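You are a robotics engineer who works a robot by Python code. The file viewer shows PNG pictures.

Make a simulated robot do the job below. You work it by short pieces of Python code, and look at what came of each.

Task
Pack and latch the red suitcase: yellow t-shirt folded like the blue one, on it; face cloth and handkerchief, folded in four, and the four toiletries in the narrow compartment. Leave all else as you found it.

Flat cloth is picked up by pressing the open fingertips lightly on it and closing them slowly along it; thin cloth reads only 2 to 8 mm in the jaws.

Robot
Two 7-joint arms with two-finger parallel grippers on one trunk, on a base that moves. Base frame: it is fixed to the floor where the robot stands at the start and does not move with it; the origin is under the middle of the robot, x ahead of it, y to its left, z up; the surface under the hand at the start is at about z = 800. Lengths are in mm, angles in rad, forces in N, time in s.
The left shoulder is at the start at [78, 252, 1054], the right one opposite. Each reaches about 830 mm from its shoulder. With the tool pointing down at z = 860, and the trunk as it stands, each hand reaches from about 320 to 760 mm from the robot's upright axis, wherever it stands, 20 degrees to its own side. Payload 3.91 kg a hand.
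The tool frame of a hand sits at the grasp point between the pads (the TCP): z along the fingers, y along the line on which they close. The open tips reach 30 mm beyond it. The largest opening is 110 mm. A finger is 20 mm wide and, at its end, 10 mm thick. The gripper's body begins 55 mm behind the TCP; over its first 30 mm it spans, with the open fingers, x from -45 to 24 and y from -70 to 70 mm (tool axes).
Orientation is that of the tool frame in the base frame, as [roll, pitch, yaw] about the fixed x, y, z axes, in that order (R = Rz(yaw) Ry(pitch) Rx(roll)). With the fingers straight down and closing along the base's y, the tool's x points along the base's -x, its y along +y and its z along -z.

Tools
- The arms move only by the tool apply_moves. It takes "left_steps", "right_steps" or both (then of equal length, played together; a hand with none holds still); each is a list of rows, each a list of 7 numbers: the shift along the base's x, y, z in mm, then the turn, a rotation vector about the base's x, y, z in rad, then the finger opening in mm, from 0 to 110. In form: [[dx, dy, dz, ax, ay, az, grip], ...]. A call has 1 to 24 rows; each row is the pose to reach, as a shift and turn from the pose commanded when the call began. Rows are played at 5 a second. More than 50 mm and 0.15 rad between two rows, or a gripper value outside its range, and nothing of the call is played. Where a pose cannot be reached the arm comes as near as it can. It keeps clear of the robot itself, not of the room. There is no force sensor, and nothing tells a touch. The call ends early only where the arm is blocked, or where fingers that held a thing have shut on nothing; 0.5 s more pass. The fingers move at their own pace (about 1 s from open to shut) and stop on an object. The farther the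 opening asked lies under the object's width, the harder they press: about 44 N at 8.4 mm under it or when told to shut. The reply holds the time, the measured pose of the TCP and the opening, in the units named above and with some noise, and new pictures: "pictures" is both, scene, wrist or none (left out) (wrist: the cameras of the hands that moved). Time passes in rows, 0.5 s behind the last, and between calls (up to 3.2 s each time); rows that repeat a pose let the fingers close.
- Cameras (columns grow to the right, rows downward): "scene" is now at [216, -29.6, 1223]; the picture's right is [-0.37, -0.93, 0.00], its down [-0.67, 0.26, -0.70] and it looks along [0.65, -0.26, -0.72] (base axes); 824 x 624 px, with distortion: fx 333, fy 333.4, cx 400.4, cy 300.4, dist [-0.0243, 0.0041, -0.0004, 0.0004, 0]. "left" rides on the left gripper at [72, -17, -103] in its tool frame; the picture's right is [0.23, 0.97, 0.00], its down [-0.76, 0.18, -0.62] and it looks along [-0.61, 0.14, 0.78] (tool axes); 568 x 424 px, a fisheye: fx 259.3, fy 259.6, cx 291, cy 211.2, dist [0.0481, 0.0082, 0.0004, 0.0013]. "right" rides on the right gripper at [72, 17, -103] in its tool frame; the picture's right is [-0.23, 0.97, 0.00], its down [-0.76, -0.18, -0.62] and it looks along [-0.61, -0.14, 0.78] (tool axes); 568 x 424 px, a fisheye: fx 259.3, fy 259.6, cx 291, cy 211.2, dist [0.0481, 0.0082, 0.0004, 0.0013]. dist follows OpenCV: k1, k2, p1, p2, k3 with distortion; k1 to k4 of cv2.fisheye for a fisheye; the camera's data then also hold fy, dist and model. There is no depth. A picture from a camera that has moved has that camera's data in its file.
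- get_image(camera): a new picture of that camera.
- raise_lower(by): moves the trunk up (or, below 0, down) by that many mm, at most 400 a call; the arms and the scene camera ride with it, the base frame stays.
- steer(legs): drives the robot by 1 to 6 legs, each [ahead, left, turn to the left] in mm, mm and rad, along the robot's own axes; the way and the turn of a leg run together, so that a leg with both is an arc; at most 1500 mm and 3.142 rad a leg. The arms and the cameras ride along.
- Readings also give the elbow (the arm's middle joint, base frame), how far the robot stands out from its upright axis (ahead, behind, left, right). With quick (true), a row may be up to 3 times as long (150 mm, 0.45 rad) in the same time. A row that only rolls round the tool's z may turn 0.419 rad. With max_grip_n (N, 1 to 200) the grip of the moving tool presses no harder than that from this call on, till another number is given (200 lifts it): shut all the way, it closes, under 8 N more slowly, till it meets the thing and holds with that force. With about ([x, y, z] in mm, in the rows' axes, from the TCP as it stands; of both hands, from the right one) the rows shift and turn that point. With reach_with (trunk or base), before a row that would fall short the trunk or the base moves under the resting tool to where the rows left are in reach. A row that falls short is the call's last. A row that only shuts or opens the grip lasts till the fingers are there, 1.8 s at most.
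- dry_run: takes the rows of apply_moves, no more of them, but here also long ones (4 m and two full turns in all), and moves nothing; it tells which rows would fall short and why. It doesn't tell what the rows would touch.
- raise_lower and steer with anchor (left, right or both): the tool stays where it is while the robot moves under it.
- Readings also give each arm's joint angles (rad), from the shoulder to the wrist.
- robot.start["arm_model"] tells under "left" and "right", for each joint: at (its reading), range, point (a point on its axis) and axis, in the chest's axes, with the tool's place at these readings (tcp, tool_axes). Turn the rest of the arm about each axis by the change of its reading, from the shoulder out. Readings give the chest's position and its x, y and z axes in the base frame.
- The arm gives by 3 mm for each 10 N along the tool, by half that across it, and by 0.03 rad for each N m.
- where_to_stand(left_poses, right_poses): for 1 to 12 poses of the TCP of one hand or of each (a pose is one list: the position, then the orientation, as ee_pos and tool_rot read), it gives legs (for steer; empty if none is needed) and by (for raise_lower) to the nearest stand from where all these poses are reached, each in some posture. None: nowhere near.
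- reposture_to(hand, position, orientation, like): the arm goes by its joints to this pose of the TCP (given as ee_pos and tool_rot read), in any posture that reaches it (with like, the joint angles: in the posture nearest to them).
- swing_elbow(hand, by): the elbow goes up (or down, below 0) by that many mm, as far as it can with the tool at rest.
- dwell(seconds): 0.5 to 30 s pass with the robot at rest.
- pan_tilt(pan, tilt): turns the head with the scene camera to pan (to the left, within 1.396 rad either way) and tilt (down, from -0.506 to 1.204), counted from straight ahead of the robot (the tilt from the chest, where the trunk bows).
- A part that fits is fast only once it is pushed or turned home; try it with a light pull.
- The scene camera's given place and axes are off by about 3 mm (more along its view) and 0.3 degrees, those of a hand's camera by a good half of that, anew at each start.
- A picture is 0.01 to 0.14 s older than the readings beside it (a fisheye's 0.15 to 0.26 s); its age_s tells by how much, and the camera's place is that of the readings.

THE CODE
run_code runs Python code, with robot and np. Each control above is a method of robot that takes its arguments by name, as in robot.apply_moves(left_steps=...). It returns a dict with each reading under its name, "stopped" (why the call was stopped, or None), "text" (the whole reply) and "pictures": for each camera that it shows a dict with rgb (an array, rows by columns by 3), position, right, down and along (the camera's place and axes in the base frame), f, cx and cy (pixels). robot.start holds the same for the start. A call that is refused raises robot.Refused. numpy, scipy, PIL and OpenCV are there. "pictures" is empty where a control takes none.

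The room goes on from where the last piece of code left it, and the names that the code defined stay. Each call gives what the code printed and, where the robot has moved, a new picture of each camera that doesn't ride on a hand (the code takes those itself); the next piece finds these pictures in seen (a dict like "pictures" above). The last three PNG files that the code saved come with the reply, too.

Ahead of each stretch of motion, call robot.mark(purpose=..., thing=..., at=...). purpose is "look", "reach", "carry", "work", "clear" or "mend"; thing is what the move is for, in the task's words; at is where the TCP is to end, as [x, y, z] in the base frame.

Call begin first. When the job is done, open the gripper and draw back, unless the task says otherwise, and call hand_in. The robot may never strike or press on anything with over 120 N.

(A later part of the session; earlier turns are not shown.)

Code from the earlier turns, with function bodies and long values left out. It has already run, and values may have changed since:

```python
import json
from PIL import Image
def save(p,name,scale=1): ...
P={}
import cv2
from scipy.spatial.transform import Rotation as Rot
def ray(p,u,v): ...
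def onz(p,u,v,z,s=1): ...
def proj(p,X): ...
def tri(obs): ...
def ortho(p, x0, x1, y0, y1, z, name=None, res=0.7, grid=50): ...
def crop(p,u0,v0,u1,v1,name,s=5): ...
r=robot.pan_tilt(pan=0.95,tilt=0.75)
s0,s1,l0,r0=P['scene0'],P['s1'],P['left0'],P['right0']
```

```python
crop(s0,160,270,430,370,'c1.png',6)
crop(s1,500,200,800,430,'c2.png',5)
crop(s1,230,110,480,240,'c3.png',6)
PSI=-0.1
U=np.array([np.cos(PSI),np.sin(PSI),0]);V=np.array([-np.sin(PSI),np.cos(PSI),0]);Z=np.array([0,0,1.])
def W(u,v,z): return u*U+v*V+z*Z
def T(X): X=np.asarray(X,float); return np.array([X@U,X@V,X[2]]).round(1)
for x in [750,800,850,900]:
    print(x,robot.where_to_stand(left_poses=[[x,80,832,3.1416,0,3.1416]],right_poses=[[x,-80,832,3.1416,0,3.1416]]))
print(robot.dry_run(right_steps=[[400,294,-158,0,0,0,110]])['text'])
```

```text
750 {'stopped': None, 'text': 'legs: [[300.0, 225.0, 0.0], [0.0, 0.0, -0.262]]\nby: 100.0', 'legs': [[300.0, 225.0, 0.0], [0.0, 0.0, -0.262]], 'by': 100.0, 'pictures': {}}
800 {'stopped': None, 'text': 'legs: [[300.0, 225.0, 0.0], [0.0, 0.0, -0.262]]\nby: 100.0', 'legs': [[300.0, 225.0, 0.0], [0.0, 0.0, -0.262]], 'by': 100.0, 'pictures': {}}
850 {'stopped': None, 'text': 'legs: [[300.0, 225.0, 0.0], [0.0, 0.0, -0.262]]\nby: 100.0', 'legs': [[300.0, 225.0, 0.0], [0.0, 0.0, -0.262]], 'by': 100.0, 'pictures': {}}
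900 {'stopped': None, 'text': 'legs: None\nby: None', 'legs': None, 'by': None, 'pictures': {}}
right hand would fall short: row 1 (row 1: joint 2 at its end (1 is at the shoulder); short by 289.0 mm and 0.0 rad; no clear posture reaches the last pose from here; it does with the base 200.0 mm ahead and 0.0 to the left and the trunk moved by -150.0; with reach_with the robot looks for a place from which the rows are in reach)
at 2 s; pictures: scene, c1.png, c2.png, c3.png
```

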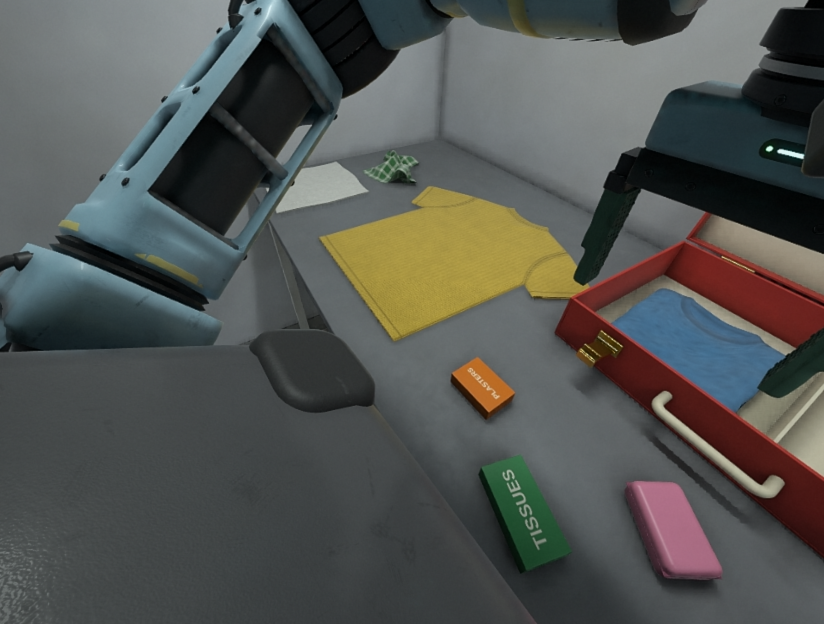

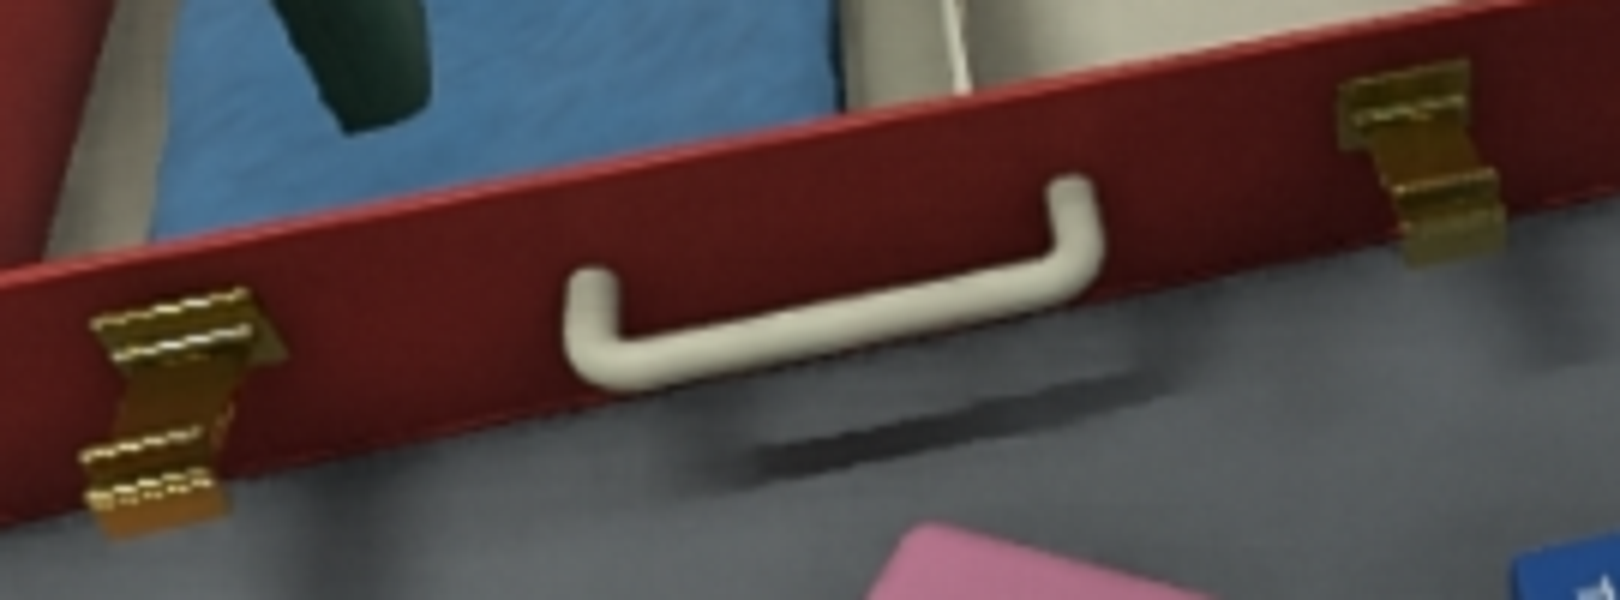

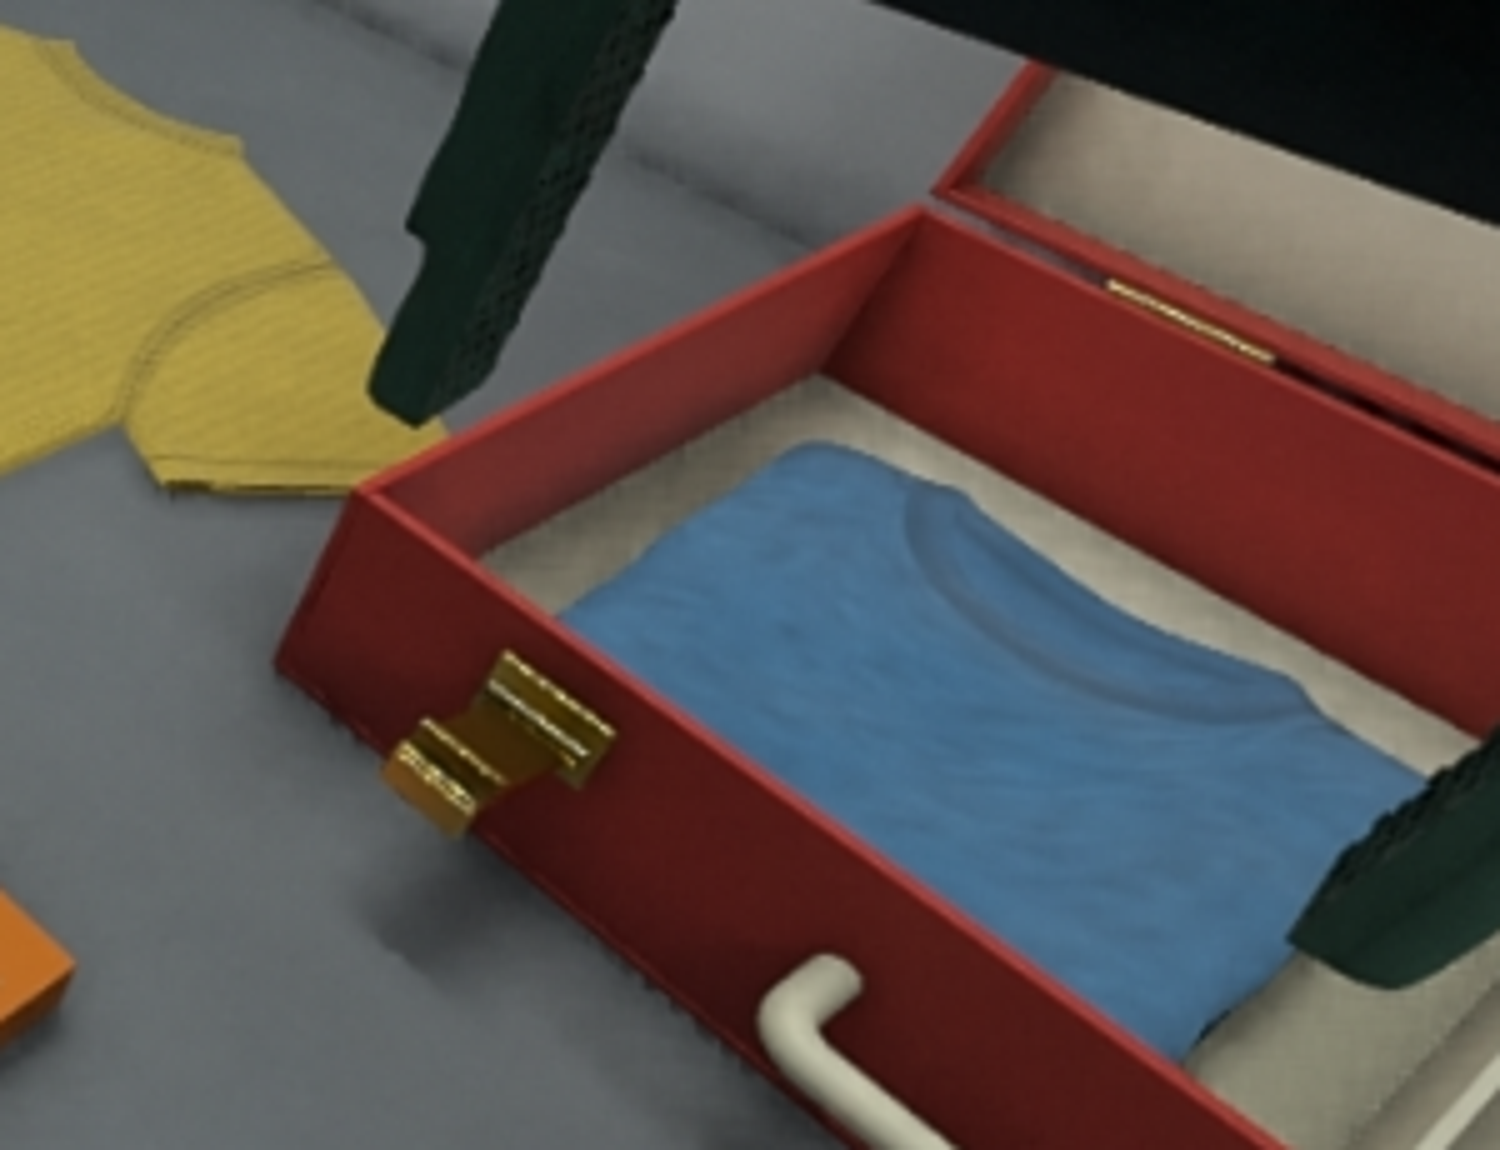

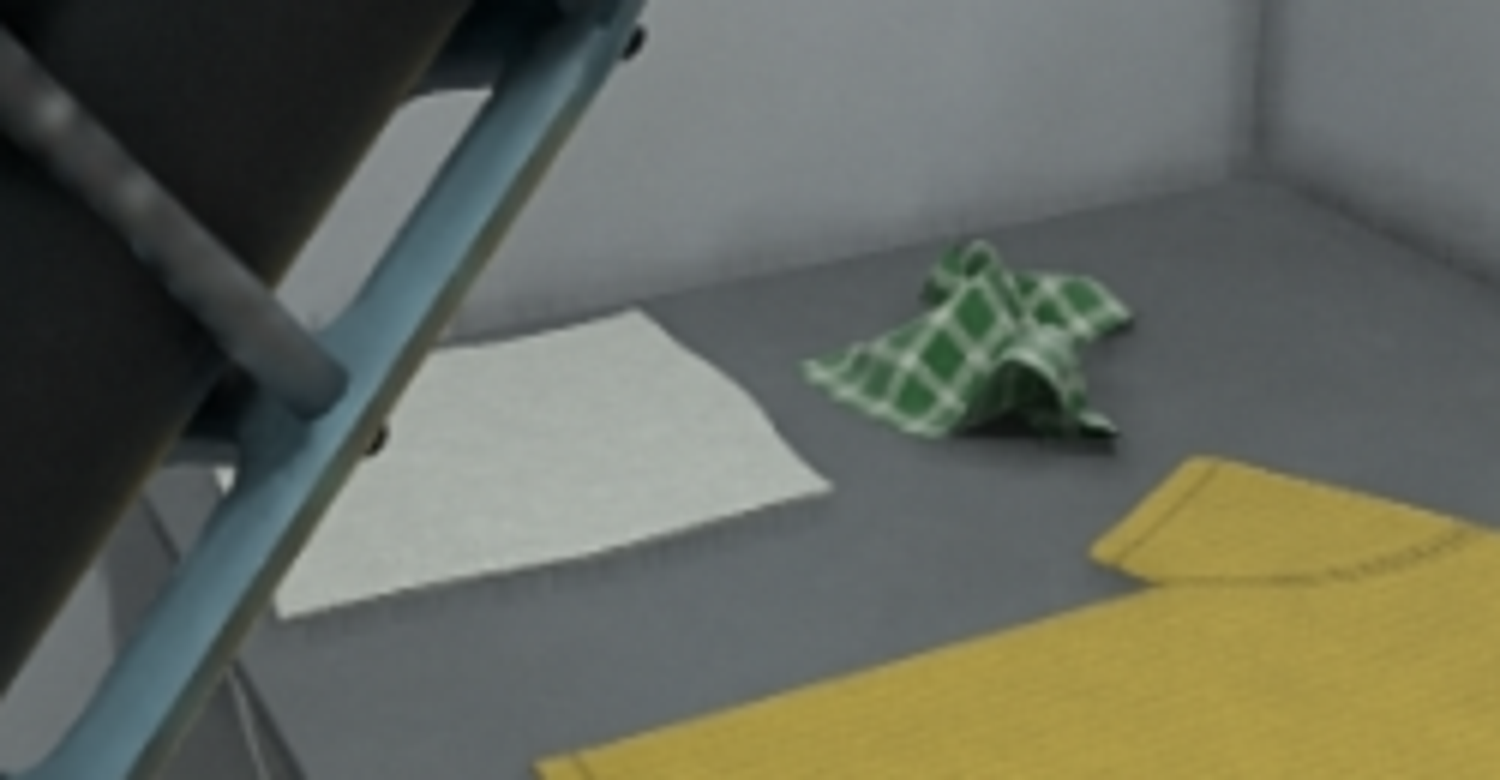

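```python
AM=robot.start['arm_model']
ST={}
def upd(r):
    for k,v in r.items():
        if k not in('text','pictures','stopped','arm_model'): ST[k]=v
upd(robot.start); upd(r)
def RR(rpy): return Rot.from_euler('xyz',rpy).as_matrix()
def pos(h): return np.array(ST[h+'_ee_pos'],float)
def ori(h): return RR(ST[h+'_tool_rot'])
def rod(a,t):
    K=np.array([[0,-a[2],a[1]],[a[2],0,-a[0]],[-a[1],a[0],0]]);return np.eye(3)+np.sin(t)*K+(1-np.cos(t))*K@K
_M={h:dict(at=np.array(AM[h]['at']),pt=np.array(AM[h]['point']),ax=np.array([np.array(a)/np.linalg.norm(a) for a in AM[h]['axis']]),rg=np.array(AM[h]['range']),tcp=np.array(AM[h]['tcp']),R=Rot.from_matrix(np.array(AM[h]['tool_axes']).T).as_matrix()) for h in('left','right')}
def fk(h,q):
    m=_M[h];R=np.eye(3);t=np.zeros(3);pts=[];axs=[]
    for i in range(7):
        pts.append(R@m['pt'][i]+t);axs.append(R@m['ax'][i])
        Ri=rod(m['ax'][i],q[i]-m['at'][i]); t=t+R@(m['pt'][i]-Ri@m['pt'][i]); R=R@Ri
    return R@m['tcp']+t,R@m['R'],np.array(pts),np.array(axs)
def chest(): return np.array(ST['chest position'],float),np.array(ST['chest axes'],float).T
def ik(h,p,R,q0,ch=None,it=60,margin=0.05):
    c,C=ch if ch is not None else chest()
    p=C.T@(np.asarray(p,float)-c);R=C.T@R;q=np.array(q0,float);rg=_M[h]['rg']
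    for k in range(it):
        x,Rx,pts,axs=fk(h,q)
        e=np.r_[(p-x)/300,Rot.from_matrix(R@Rx.T).as_rotvec()]
        if np.linalg.norm(e)<1e-3: break
        J=np.r_[np.cross(axs,x-pts).T/300,axs.T]
        for _ in range(2):
            dq=J.T@np.linalg.solve(J@J.T+0.003*np.eye(6),e)
            blk=((q<=rg[:,0]+margin+1e-6)&(dq<0))|((q>=rg[:,1]-margin-1e-6)&(dq>0))
            if not blk.any(): break
            J[:,blk]=0
        n=np.abs(dq).max()
        if n>0.3:dq*=0.3/n
        q=np.clip(q+dq,rg[:,0]+margin,rg[:,1]-margin)
    return q,np.linalg.norm(e[:3])*300,np.linalg.norm(e[3:]),(pts@C.T+c)
for h in('left','right'):
    x,R,pts,axs=fk(h,np.zeros(7));print(h,x.round(),R.round(2),pts.round(),axs.round(2),sep='\n')
for x in [680,720,760,800,840,880,920]:
    print(x,robot.dry_run(right_steps=[[x-449.8,374.3-252,832-989.6,0,0,0,110]])['text'])
for y in [-150,-50,50,150]:
  for x in [320,400,550,680]:
    print(x,y,robot.dry_run(right_steps=[[x-449.8,374.3+y,832-989.6,0,0,0,110]])['text'][:330])
```

```text
left
[  20.  252. -830.]
[[-1. -0.  0.]
 [-0.  1. -0.]
 [-0. -0. -1.]]
[[  20.  182.    0.]
 [  20.  252.    0.]
 [  20.  252. -100.]
 [  50.  252. -333.]
 [  20.  252. -431.]
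 [  20.  252. -640.]
 [  20.  252. -695.]]
[[ 0. -1.  0.]
 [ 1.  0. -0.]
 [ 0.  0.  1.]
 [-0. -1.  0.]
 [ 0.  0.  1.]
 [-0. -1.  0.]
 [-0.  0.  1.]]
right
[  20. -252. -830.]
[[-1.  0.  0.]
 [ 0.  1. -0.]
 [-0. -0. -1.]]
[[  20. -182.    0.]
 [  20. -252.    0.]
 [  20. -252. -100.]
 [  50. -252. -333.]
 [  20. -252. -431.]
 [  20. -252. -640.]
 [  20. -252. -695.]]
[[ 0. -1.  0.]
 [-1.  0. -0.]
 [ 0.  0. -1.]
 [ 0. -1.  0.]
 [ 0. -0. -1.]
 [ 0. -1.  0.]
 [ 0. -0. -1.]]
680 right hand would fall short: row 1 (row 1: joint 2 at its end (1 is at the shoulder); short by 44.0 mm and 0.0 rad; another posture of the arm reaches the last pose; with reach_with the robot looks for a place from which the rows are in reach)
720 right hand would fall short: row 1 (row 1: joint 2 at its end (1 is at the shoulder); short by 84.0 mm and 0.0 rad; another posture of the arm reaches the last pose; with reach_with the robot looks for a place from which the rows are in reach)
760 right hand would fall short: row 1 (row 1: joint 2 at its end (1 is at the shoulder); short by 123.0 mm and 0.0 rad; no clear posture reaches the last pose from here; it does with the base 100.0 mm ahead and 0.0 to the left; it does with the tool turned by [0.0, -0.524, 0.0] rad about the base axes; with reach_with the robot looks for a place from which the rows are in reach)
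800 right hand would fall short: row 1 (row 1: joint 2 at its end (1 is at the shoulder); short by 161.0 mm and 0.0 rad; no clear posture reaches the last pose from here; it does with the base 200.0 mm ahead and 0.0 to the left; with reach_with the robot looks for a place from which the rows are in reach)
840 right hand would fall short: row 1 (row 1: joint 2 at its end (1 is at the shoulder); short by 201.0 mm and 0.0 rad; no clear posture reaches the last pose from here; it does with the base 200.0 mm ahead and 0.0 to the left; with reach_with the robot looks for a place from which the rows are in reach)
880 right hand would fall short: row 1 (row 1: joint 2 at its end (1 is at the shoulder); short by 240.0 mm and 0.0 rad; no clear posture reaches the last pose from here; it does with the base 200.0 mm ahead and 0.0 to the left and the trunk moved by -150.0; with reach_with the robot looks for a place from which the rows are in reach)
920 right hand would fall short: row 1 (row 1: joint 2 at its end (1 is at the shoulder); short by 278.0 mm and 0.0 rad; no clear posture reaches the last pose from here; it does with the base 300.0 mm ahead and 0.0 to the left; with reach_with the robot looks for a place from which the rows are in reach)
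320 -150 every row is in reach
400 -150 every row is in reach
550 -150 right hand would fall short: row 1 (row 1: joint 2 at its end (1 is at the shoulder); short by 9.0 mm and 0.0 rad; another posture of the arm reaches the last pose; with reach_with the robot looks for a place from which the rows are in reach)
680 -150 right hand would fall short: row 1 (row 1: joint 2 at its end (1 is at the shoulder); short by 106.0 mm and 0.0 rad; another posture of the arm reaches the last pose; with reach_with the robot looks for a place from which the rows are in reach)
320 -50 right hand would fall short: row 1 (row 1: joint 2 at its end (1 is at the shoulder); short by 63.0 mm and 0.0 rad; another posture of the arm reaches the last pose; with reach_with the robot looks for a place from which the rows are in reach)
400 -50 right hand would fall short: row 1 (row 1: joint 2 at its end (1 is at the shoulder); short by 61.0 mm and 0.0 rad; another posture of the arm reaches the last pose; with reach_with the robot looks for a place from which the rows are in reach)
550 -50 right hand would fall short: row 1 (row 1: joint 2 at its end (1 is at the shoulder); short by 105.0 mm and 0.0 rad; another posture of the arm reaches the last pose; with reach_with the robot looks for a place from which the rows are in reach)
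680 -50 right hand would fall short: row 1 (row 1: joint 2 at its end (1 is at the shoulder); short by 179.0 mm and 0.0 rad; another posture of the arm reaches the last pose; with reach_with the robot looks for a place from which the rows are in reach)
320 50 right hand would fall short: row 1 (row 1: joint 2 at its end (1 is at the shoulder); short by 169.0 mm and 0.0 rad; another posture of the arm reaches the last pose; with reach_with the robot looks for a place from which the rows are in reach)
400 50 right hand would fall short: row 1 (row 1: joint 2 at its end (1 is at the shoulder); short by 167.0 mm and 0.0 rad; another posture of the arm reaches the last pose; with reach_with the robot looks for a place from which the rows are in reach)
550 50 right hand would fall short: row 1 (row 1: joint 2 at its end (1 is at the shoulder); short by 201.0 mm and 0.0 rad; another posture of the arm reaches the last pose; with reach_with the robot looks for a place from which the rows are in reach)
680 50 right hand would fall short: row 1 (row 1: joint 2 at its end (1 is at the shoulder); short by 262.0 mm and 0.0 rad; no clear posture reaches the last pose from here; it does with the base 100.0 mm ahead and 0.0 to the left; it does with the tool turned by [0.367, -0.367, 0.0] rad about the base axes; with reach_with the robot l
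320 150 right hand would fall short: row 1 (row 1: joint 2 at its end (1 is at the shoulder); short by 271.0 mm and 0.0 rad; another posture of the arm reaches the last pose; with reach_with the robot looks for a place from which the rows are in reach)
400 150 right hand would fall short: row 1 (row 1: joint 2 at its end (1 is at the shoulder); short by 269.0 mm and 0.0 rad; the last pose is in reach with the trunk moved by 50.0 mm; with reach_with the robot looks for a place from which the rows are in reach)
550 150 right hand would fall short: row 1 (row 1: joint 2 at its end (1 is at the shoulder); short by 297.0 mm and 0.0 rad; no clear posture reaches the last pose from here; it does with the base 100.0 mm ahead and 0.0 to the left; it does with the tool turned by [0.262, 0.0, 0.0] rad about the base axes; with reach_with the robot look
680 150 right hand would fall short: row 1 (row 1: joint 2 at its end (1 is at the shoulder); short by 348.0 mm and 0.0 rad; no clear posture reaches the last pose from here; it does with the base 200.0 mm ahead and 0.0 to the left; with reach_with the robot looks for a place from which the rows are in reach)
at 2 s; pictures: scene
```

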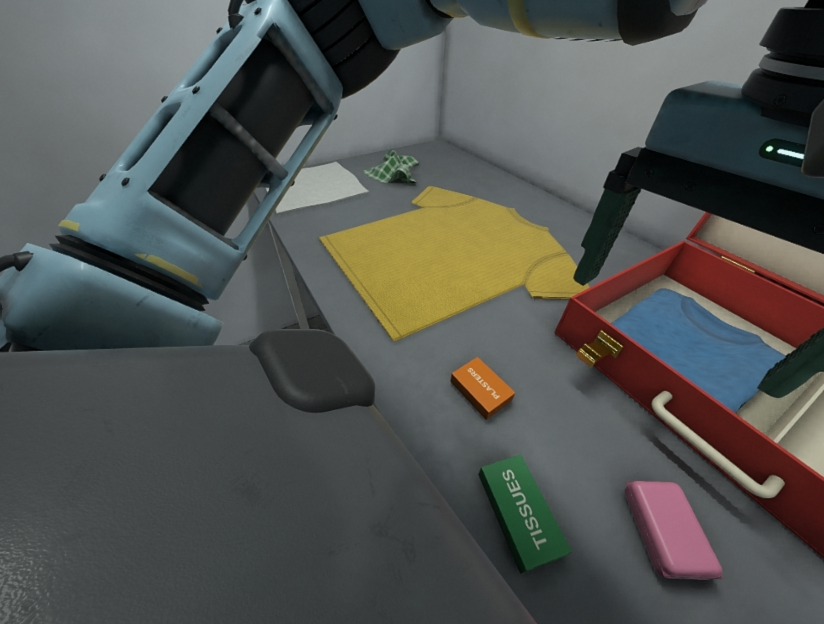

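```python
R0=np.diag([-1.,1,-1])
def Rz(a): return Rot.from_rotvec([0,0,a]).as_matrix()
def Ry(a): return Rot.from_rotvec([0,a,0]).as_matrix()
def Rx(a): return Rot.from_rotvec([a,0,0]).as_matrix()
def rpy(R): return Rot.from_matrix(R).as_euler('xyz').round(4).tolist()
def handcam(h,p,R):
    s=-1 if h=='left' else 1
    d=dict(P['left0']); d['position']=np.asarray(p)+R@np.array([72,17*s,-103.])
    d['right']=R@np.array([-0.227*s,0.974,0]);d['down']=R@np.array([-0.762,-0.177*s,-0.623]);d['along']=R@np.array([-0.606,-0.142*s,0.782]);return d
for yaw in [1.0,1.3,1.57]:
    R=Rz(yaw)@R0;p=[480,-200,1020]
    print(yaw,proj(handcam('right',p,R),[[100,0,800],[200,0,800],[0,0,600],[270,0,800],[150,-150,900]]).round().tolist())
    for q0 in ([2.0,0.6,-1.3,1.6,-1.0,1.7,-1.0],):
        q,e,a,pts=ik('right',p,R,q0);print(q.round(2),e,pts[3].round())
for p in ([650,-200,840],[385,-160,840],[385,120,840],[640,60,840]):
    q,e,a,pts=ik('right',p,R0,[2.0,0.6,-1.3,1.6,-1.0,1.7,-1.0]);print(p,q.round(2),round(e),pts[3].round())
```

```text
1.0 [[566.0, 44.0], [525.0, 79.0], [519.0, 7.0], [492.0, 106.0], [574.0, -44.0]]
[ 2.23  0.72 -1.2   1.85 -1.38  1.96 -2.95] 1.3520935920371195 [ 345. -450. 1089.]
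1.3 [[549.0, 122.0], [505.0, 142.0], [516.0, 76.0], [470.0, 157.0], [582.0, 53.0]]
[ 2.21  0.69 -1.16  2.   -1.36  1.96 -2.95] 45.35859589931577 [ 351. -443. 1084.]
1.57 [[519.0, 179.0], [476.0, 187.0], [498.0, 130.0], [441.0, 194.0], [566.0, 127.0]]
[ 2.2   0.65 -1.14  2.12 -1.34  1.96 -2.95] 85.79115933151812 [ 358. -432. 1083.]
[650, -200, 840] [ 2.03  0.44 -1.44  1.12 -1.7   1.61 -2.47] 0 [ 391. -367. 1023.]
[385, -160, 840] [ 1.93  0.77 -1.42  2.29 -1.69  1.67 -1.65] 0 [ 332. -463. 1004.]
[385, 120, 840] [ 2.06 -0.1  -1.57  1.63 -1.65  1.58 -1.41] 0 [ 405. -188. 1028.]
[640, 60, 840] [ 2.1  -0.35 -1.55  0.32 -1.62  1.54 -2.47] 1 [ 380. -109. 1041.]
at 2 s; pictures: none, as the robot has not moved
```

```python
R=Rz(1.35)@R0;p=[500,-200,1000]
q,e,a,pts=ik('right',p,R,[2.05,0.6,-1.3,1.7,1.6,-1.7,0.0]);print(q.round(2),e,pts[3].round())
robot.mark(purpose='look',thing='gap between trunk and table, ready posture for the yellow t-shirt',at=p)
try:
    r=robot.reposture_to(hand='right',position=p,orientation=rpy(R),like=q.round(3).tolist());upd(r);print(r['text'])
    g=robot.get_image(camera='right')['pictures']['right'];P['r1']=g;save(g,'r1.png',2)
except robot.Refused as ex: print('refused',ex)
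```

```text
[ 2.21  0.71 -1.25  1.8   1.71 -1.92 -0.23] 0.14033885195402918 [ 349. -446. 1082.]
time: 7.1
left_ee_pos: [420.0, 87.2, 1093.4]
left_tool_rot: [3.135, 0.0, 3.14]
left_finger_gap: 110.0
left_joint angles: [2.698, 0.475, -1.532, 1.806, -1.016, 1.735, -1.756]
left_elbow: [340.0, 376.9, 1220.1]
right_ee_pos: [499.4, -199.9, 1000.3]
right_tool_rot: [-3.137, 0.0, -1.794]
right_finger_gap: 110.0
right_joint angles: [2.182, 0.702, -1.21, 1.803, 1.691, -1.937, -0.22]
right_elbow: [349.9, -445.1, 1075.9]
trunk travel left (down, up): [-316.0, 198.0]
robot x, y, heading: [-2.1, 3.2, 0.003]
stands out: [570.0, 310.0, 440.0, 520.0]
chest position: [61.2, -0.1, 1065.5]
chest axes: [[0.8416, 0.0, -0.5401], [0.0, 1.0, 0.0], [0.5401, 0.0, 0.8416]]
head pan, tilt: [0.948, 0.752]
at 7 s; pictures: scene, r1.png
```

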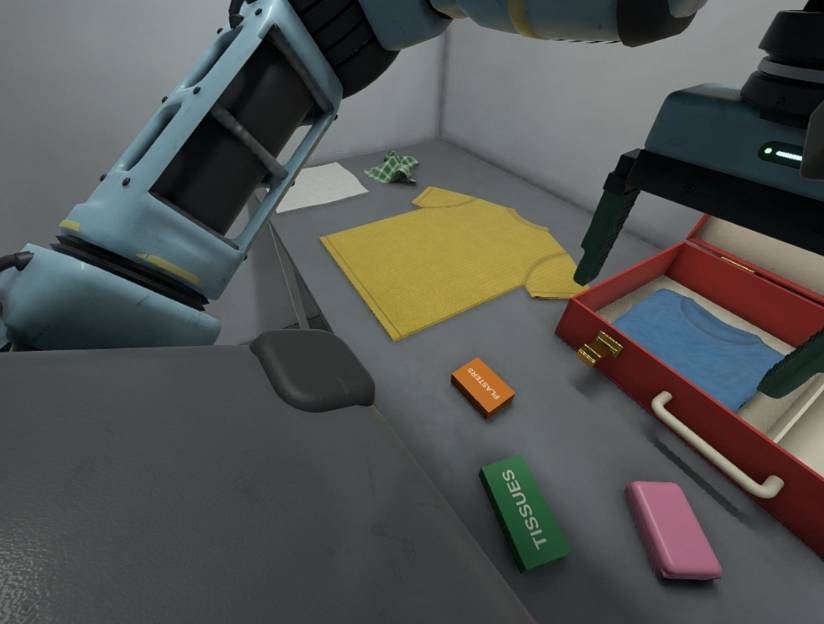

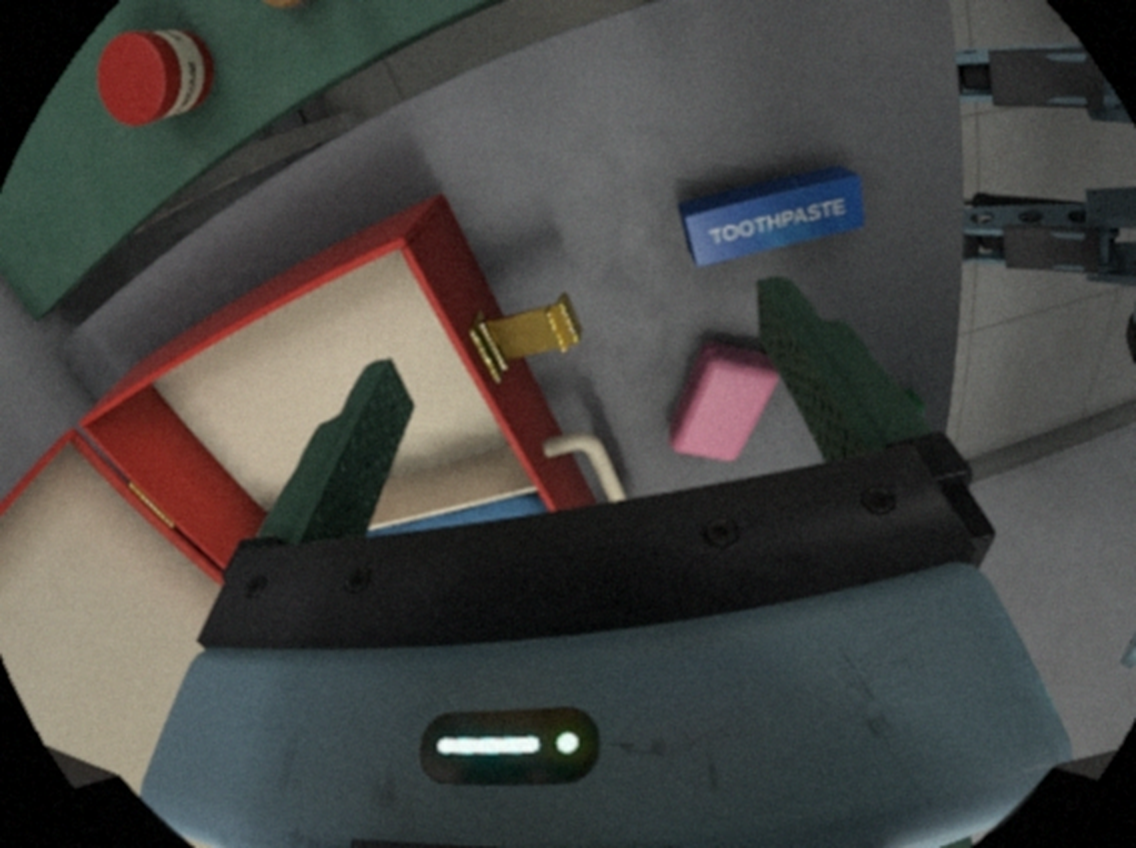

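```python
from scipy.spatial.transform import Slerp
CMD={}
def sync(h=None):
    for k in ([h] if h else ['left','right']):
        g=CMD[k][2] if k in CMD else 110
        CMD[k]=(pos(k),ori(k),g)
sync()
def row(h,p,R,g):
    p0,Rc,_=CMD[h]
    return [*(np.asarray(p,float)-p0).round(2).tolist(),*Rot.from_matrix(R@Rc.T).as_rotvec().round(4).tolist(),float(round(g,1))]
def dry(L=None,Rr=None):
    kw={}
    if L: kw['left_steps']=[row('left',*w) for w in L]
    if Rr: kw['right_steps']=[row('right',*w) for w in Rr]
    try: return robot.dry_run(**kw)['text']
    except robot.Refused as ex: return 'refused '+str(ex)
def tool(yaw=0,tilt=0,side=0):
    # yaw about z; tilt: fingers forward (about the closing axis); side: fingers toward +y before yaw
    return Rz(yaw)@Rx(side)@Ry(-tilt)@R0
def tip(X,R): return np.asarray(X,float)-30*R[:,2]
print(tool(0,0.3)[:,2],tool(0,0,0.3)[:,2])
for u0,v0 in [(30,585),(30,550),(30,520),(0,585),(0,550),(50,550)]:
    Rf=tool(0,0.3);Rn=tool(0,0)
    xn=390-u0;xf=700-u0
    yn0,yn1=427-v0,549-v0;yf0,yf1=365-v0,611-v0
    L=[([xn+20,0,950],Rn,40),([xn,yn0,880],Rn,40),([xn,yn0,832],Rn,40),([xn,(yn0+yn1)/2,892],Rn,0),([xn,yn1,845],tool(0,0,-0.5),0)]
    Rr=[([xf-50,yf0,950],Rf,40),(tip([xf,yf0,850],Rf),Rf,40),(tip([xf,yf0,802],Rf),Rf,40),(tip([xf,(yf0+yf1)/2,920],Rf),Rf,0),(tip([xf,yf1,815],Rf),tool(0,0.4),0)]
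    print(u0,v0,dry(L,Rr))
```

```text
[ 0.29552021  0.         -0.95533649] [ 0.          0.29552021 -0.95533649]
30 585 every row is in reach
30 550 every row is in reach
30 520 every row is in reach
0 585 every row is in reach
0 550 every row is in reach
50 550 every row is in reach
at 7 s; pictures: scene
```

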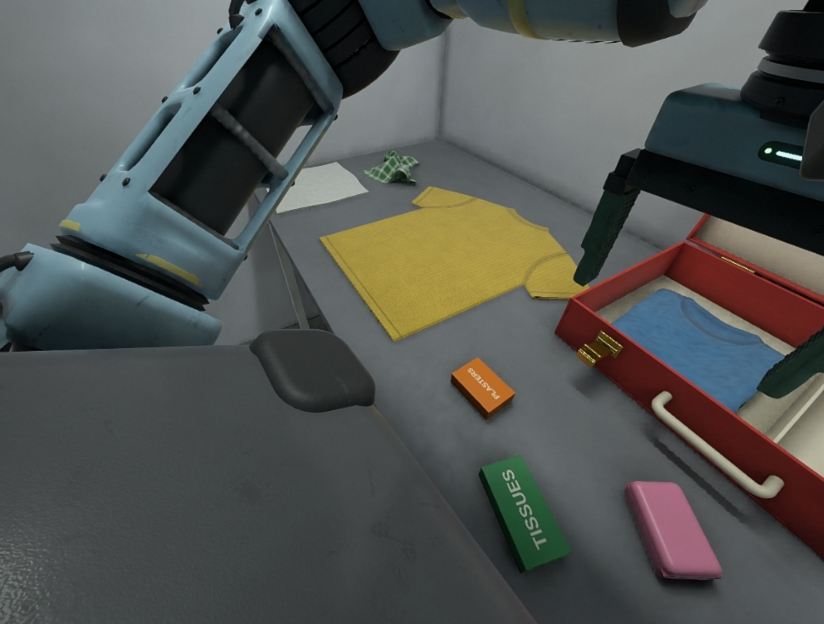

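```python
print('collide test',dry([([500,0,900],R0,40)],[([500,-10,900],R0,40)]))
for u0,v0 in [(30,585),(60,585),(80,585)]:
    Rf=tool(0,0.3);Rn=tool(0,0)
    xn=390-u0;xf=700-u0
    yn0,yn1=743-v0,621-v0;yf0,yf1=815-v0,549-v0
    Rr=[([xn+50,-100,950],Rn,40),([xn,yn0,880],Rn,40),([xn,yn0,832],Rn,40),([xn,(yn0+yn1)/2,892],Rn,0),([xn,yn1,845],tool(0,0,0.5),0)]
    L=[([xf-50,yf0,950],Rf,40),(tip([xf,yf0,850],Rf),Rf,40),(tip([xf,yf0,802],Rf),Rf,40),(tip([xf,(yf0+yf1)/2,920],Rf),Rf,0),(tip([xf,yf1,815],Rf),tool(0,0.4),0)]
    print(u0,v0,dry(L,Rr))
    for tl in(0.4,0.6,0.8):
        Rf=tool(0,tl)
        L=[([550,150,950],R0,40),(tip([810-u0,85,805],Rf),Rf,40),([600-u0,85,1030],R0,0),([385-u0,85,850],tool(0,-0.3),0)]
        Rr=[([p[0],-p[1],p[2]],R,g) for p,R,g in L]
        print('  H2',tl,dry(L,Rr)[:400])
r1=P['r1']
print('case FR top',tri([(s0,883,531,2),(r1,405,243,2)]))
print('case FR bot',tri([(s0,877,599,2),(r1,441,196,2)]))
print('case BR top',tri([(s0,783,354,2),(r1,82,424,2)]))
print('floor BR',tri([(s0,780,417,2),(r1,155,386,2)]))
print('tooth far right top',tri([(s0,865,718,2),(r1,684,218,2),(r0,931,162,2)]))
print('tooth far left top',tri([(s0,824,725,2),(r1,698,266,2),(r0,977,163,2)]))
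ortho(s1,600,1000,-100,300,822,'o1.png',res=0.5,grid=20)
```

```text
collide test left hand would fall short: row 1 (row 1: the arm would meet the other arm; short by 43.0 mm and 0.0 rad; another posture of the arm reaches the last pose; with reach_with the robot looks for a place from which the rows are in reach)
right hand would fall short: row 1 (row 1: the arm would meet the other arm; short by 54.0 mm and 0.332 rad; another posture of the arm reaches the last pose; with reach_with the robot looks for a place from which the rows are in reach)
30 585 every row is in reach
  H2 0.4 every row is in reach
  H2 0.6 every row is in reach
  H2 0.8 every row is in reach
60 585 every row is in reach
  H2 0.4 every row is in reach
  H2 0.6 every row is in reach
  H2 0.8 every row is in reach
80 585 every row is in reach
  H2 0.4 every row is in reach
  H2 0.6 every row is in reach
  H2 0.8 every row is in reach
case FR top (array([ 568.8, -237.1,  886.5]), [0.5, 0.5])
case FR bot (array([ 570.7, -239.8,  807.4]), [0.7, 0.7])
case BR top (array([ 879.6, -269.6,  886.1]), [1.4, 1.4])
floor BR (array([ 841.3, -250.2,  835.6]), [0.6, 0.6])
tooth far right top (array([ 451.6, -172.1,  820.4]), [2.1, 2.2, 3.4])
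tooth far left top (array([ 454.1, -141.9,  823.6]), [2.9, 1.3, 4.1])
at 7 s; pictures: scene, o1.png
```

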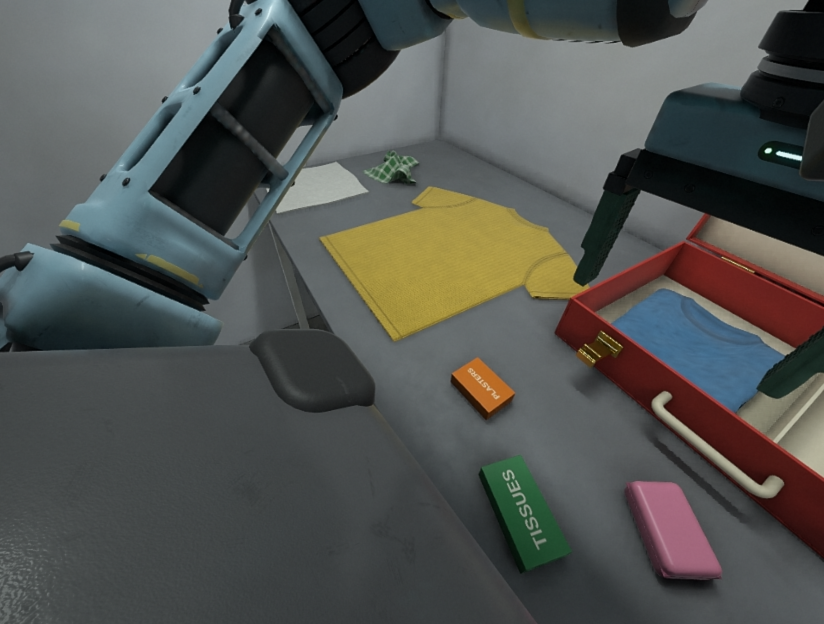

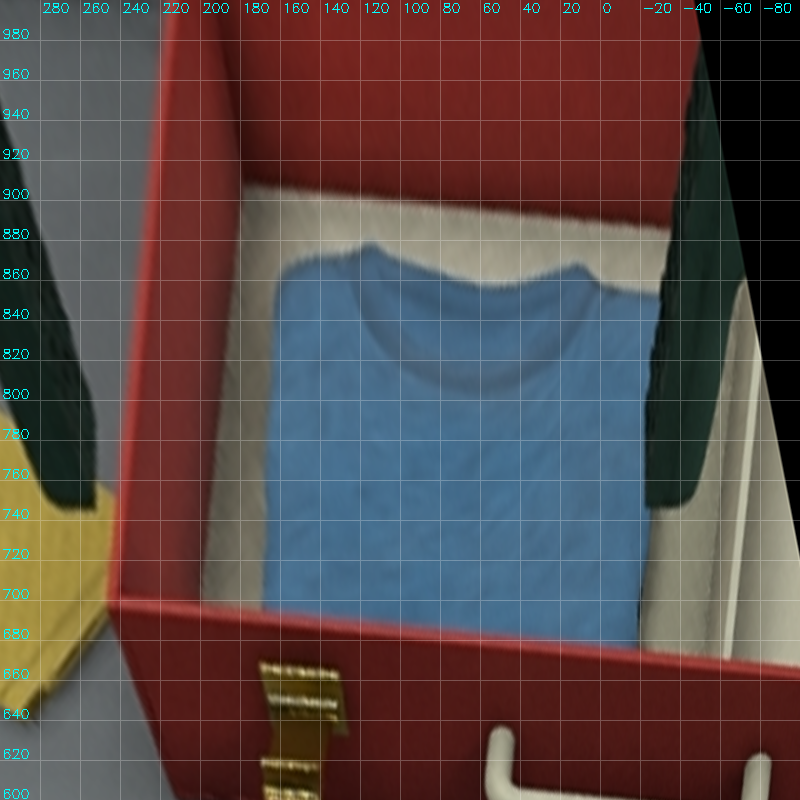

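```python
tgt=W(45,585,0)
a=Rz(0.05)@tgt
robot.mark(purpose='reach',thing='yellow t-shirt',at=(tgt+Rz(-0.1)@pos('right')).round().tolist())
r=robot.pan_tilt(pan=0.0,tilt=0.8)
r=robot.steer(legs=[[float(a[0]),float(a[1]),-0.1]]);upd(r);print(r['text']);sync()
P['s2']=r['pictures']['scene'];save(P['s2'],'s2.png',2)
for c in('left','right'):
    P[c[0]+'2']=robot.get_image(camera=c)['pictures'][c];save(P[c[0]+'2'],c[0]+'2.png',2)
print({k:v for k,v in P['s2'].items() if k!='rgb'})
```

```text
time: 14.4
left_ee_pos: [532.9, 619.8, 1093.3]
left_tool_rot: [3.135, 0.0, 3.033]
left_finger_gap: 110.0
left_joint angles: [2.698, 0.475, -1.532, 1.806, -1.014, 1.735, -1.756]
left_elbow: [485.0, 917.1, 1220.2]
right_ee_pos: [581.7, 326.1, 1000.0]
right_tool_rot: [-3.138, 0.002, -1.901]
right_finger_gap: 110.0
right_joint angles: [2.18, 0.702, -1.21, 1.801, 1.691, -1.937, -0.22]
right_elbow: [406.9, 98.0, 1075.9]
trunk travel left (down, up): [-317.0, 197.0]
robot x, y, heading: [104.6, 579.0, -0.107]
stands out: [570.0, 310.0, 440.0, 520.0]
chest position: [167.2, 571.5, 1065.6]
chest axes: [[0.8368, -0.0896, -0.5401], [0.1067, 0.9943, 0.0003], [0.537, -0.0579, 0.8416]]
head pan, tilt: [-0.002, 0.798]
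{'position': array([ 326.3,  554.1, 1224. ]), 'right': array([-1.079e-01, -9.942e-01, -3.000e-04]), 'down': array([-0.7118,  0.0775, -0.6981]), 'along': array([ 0.6941, -0.0751, -0.716 ]), 'f': 333.0, 'cx': 400.4, 'cy': 300.4, 'fy': 333.4, 'dist': array([-0.0243,  0.0041, -0.0004,  0.0004,  0.    ]), 'model': 'radial', 'age_s': 0.019}
at 14 s; pictures: scene, s2.png, l2.png, r2.png
```

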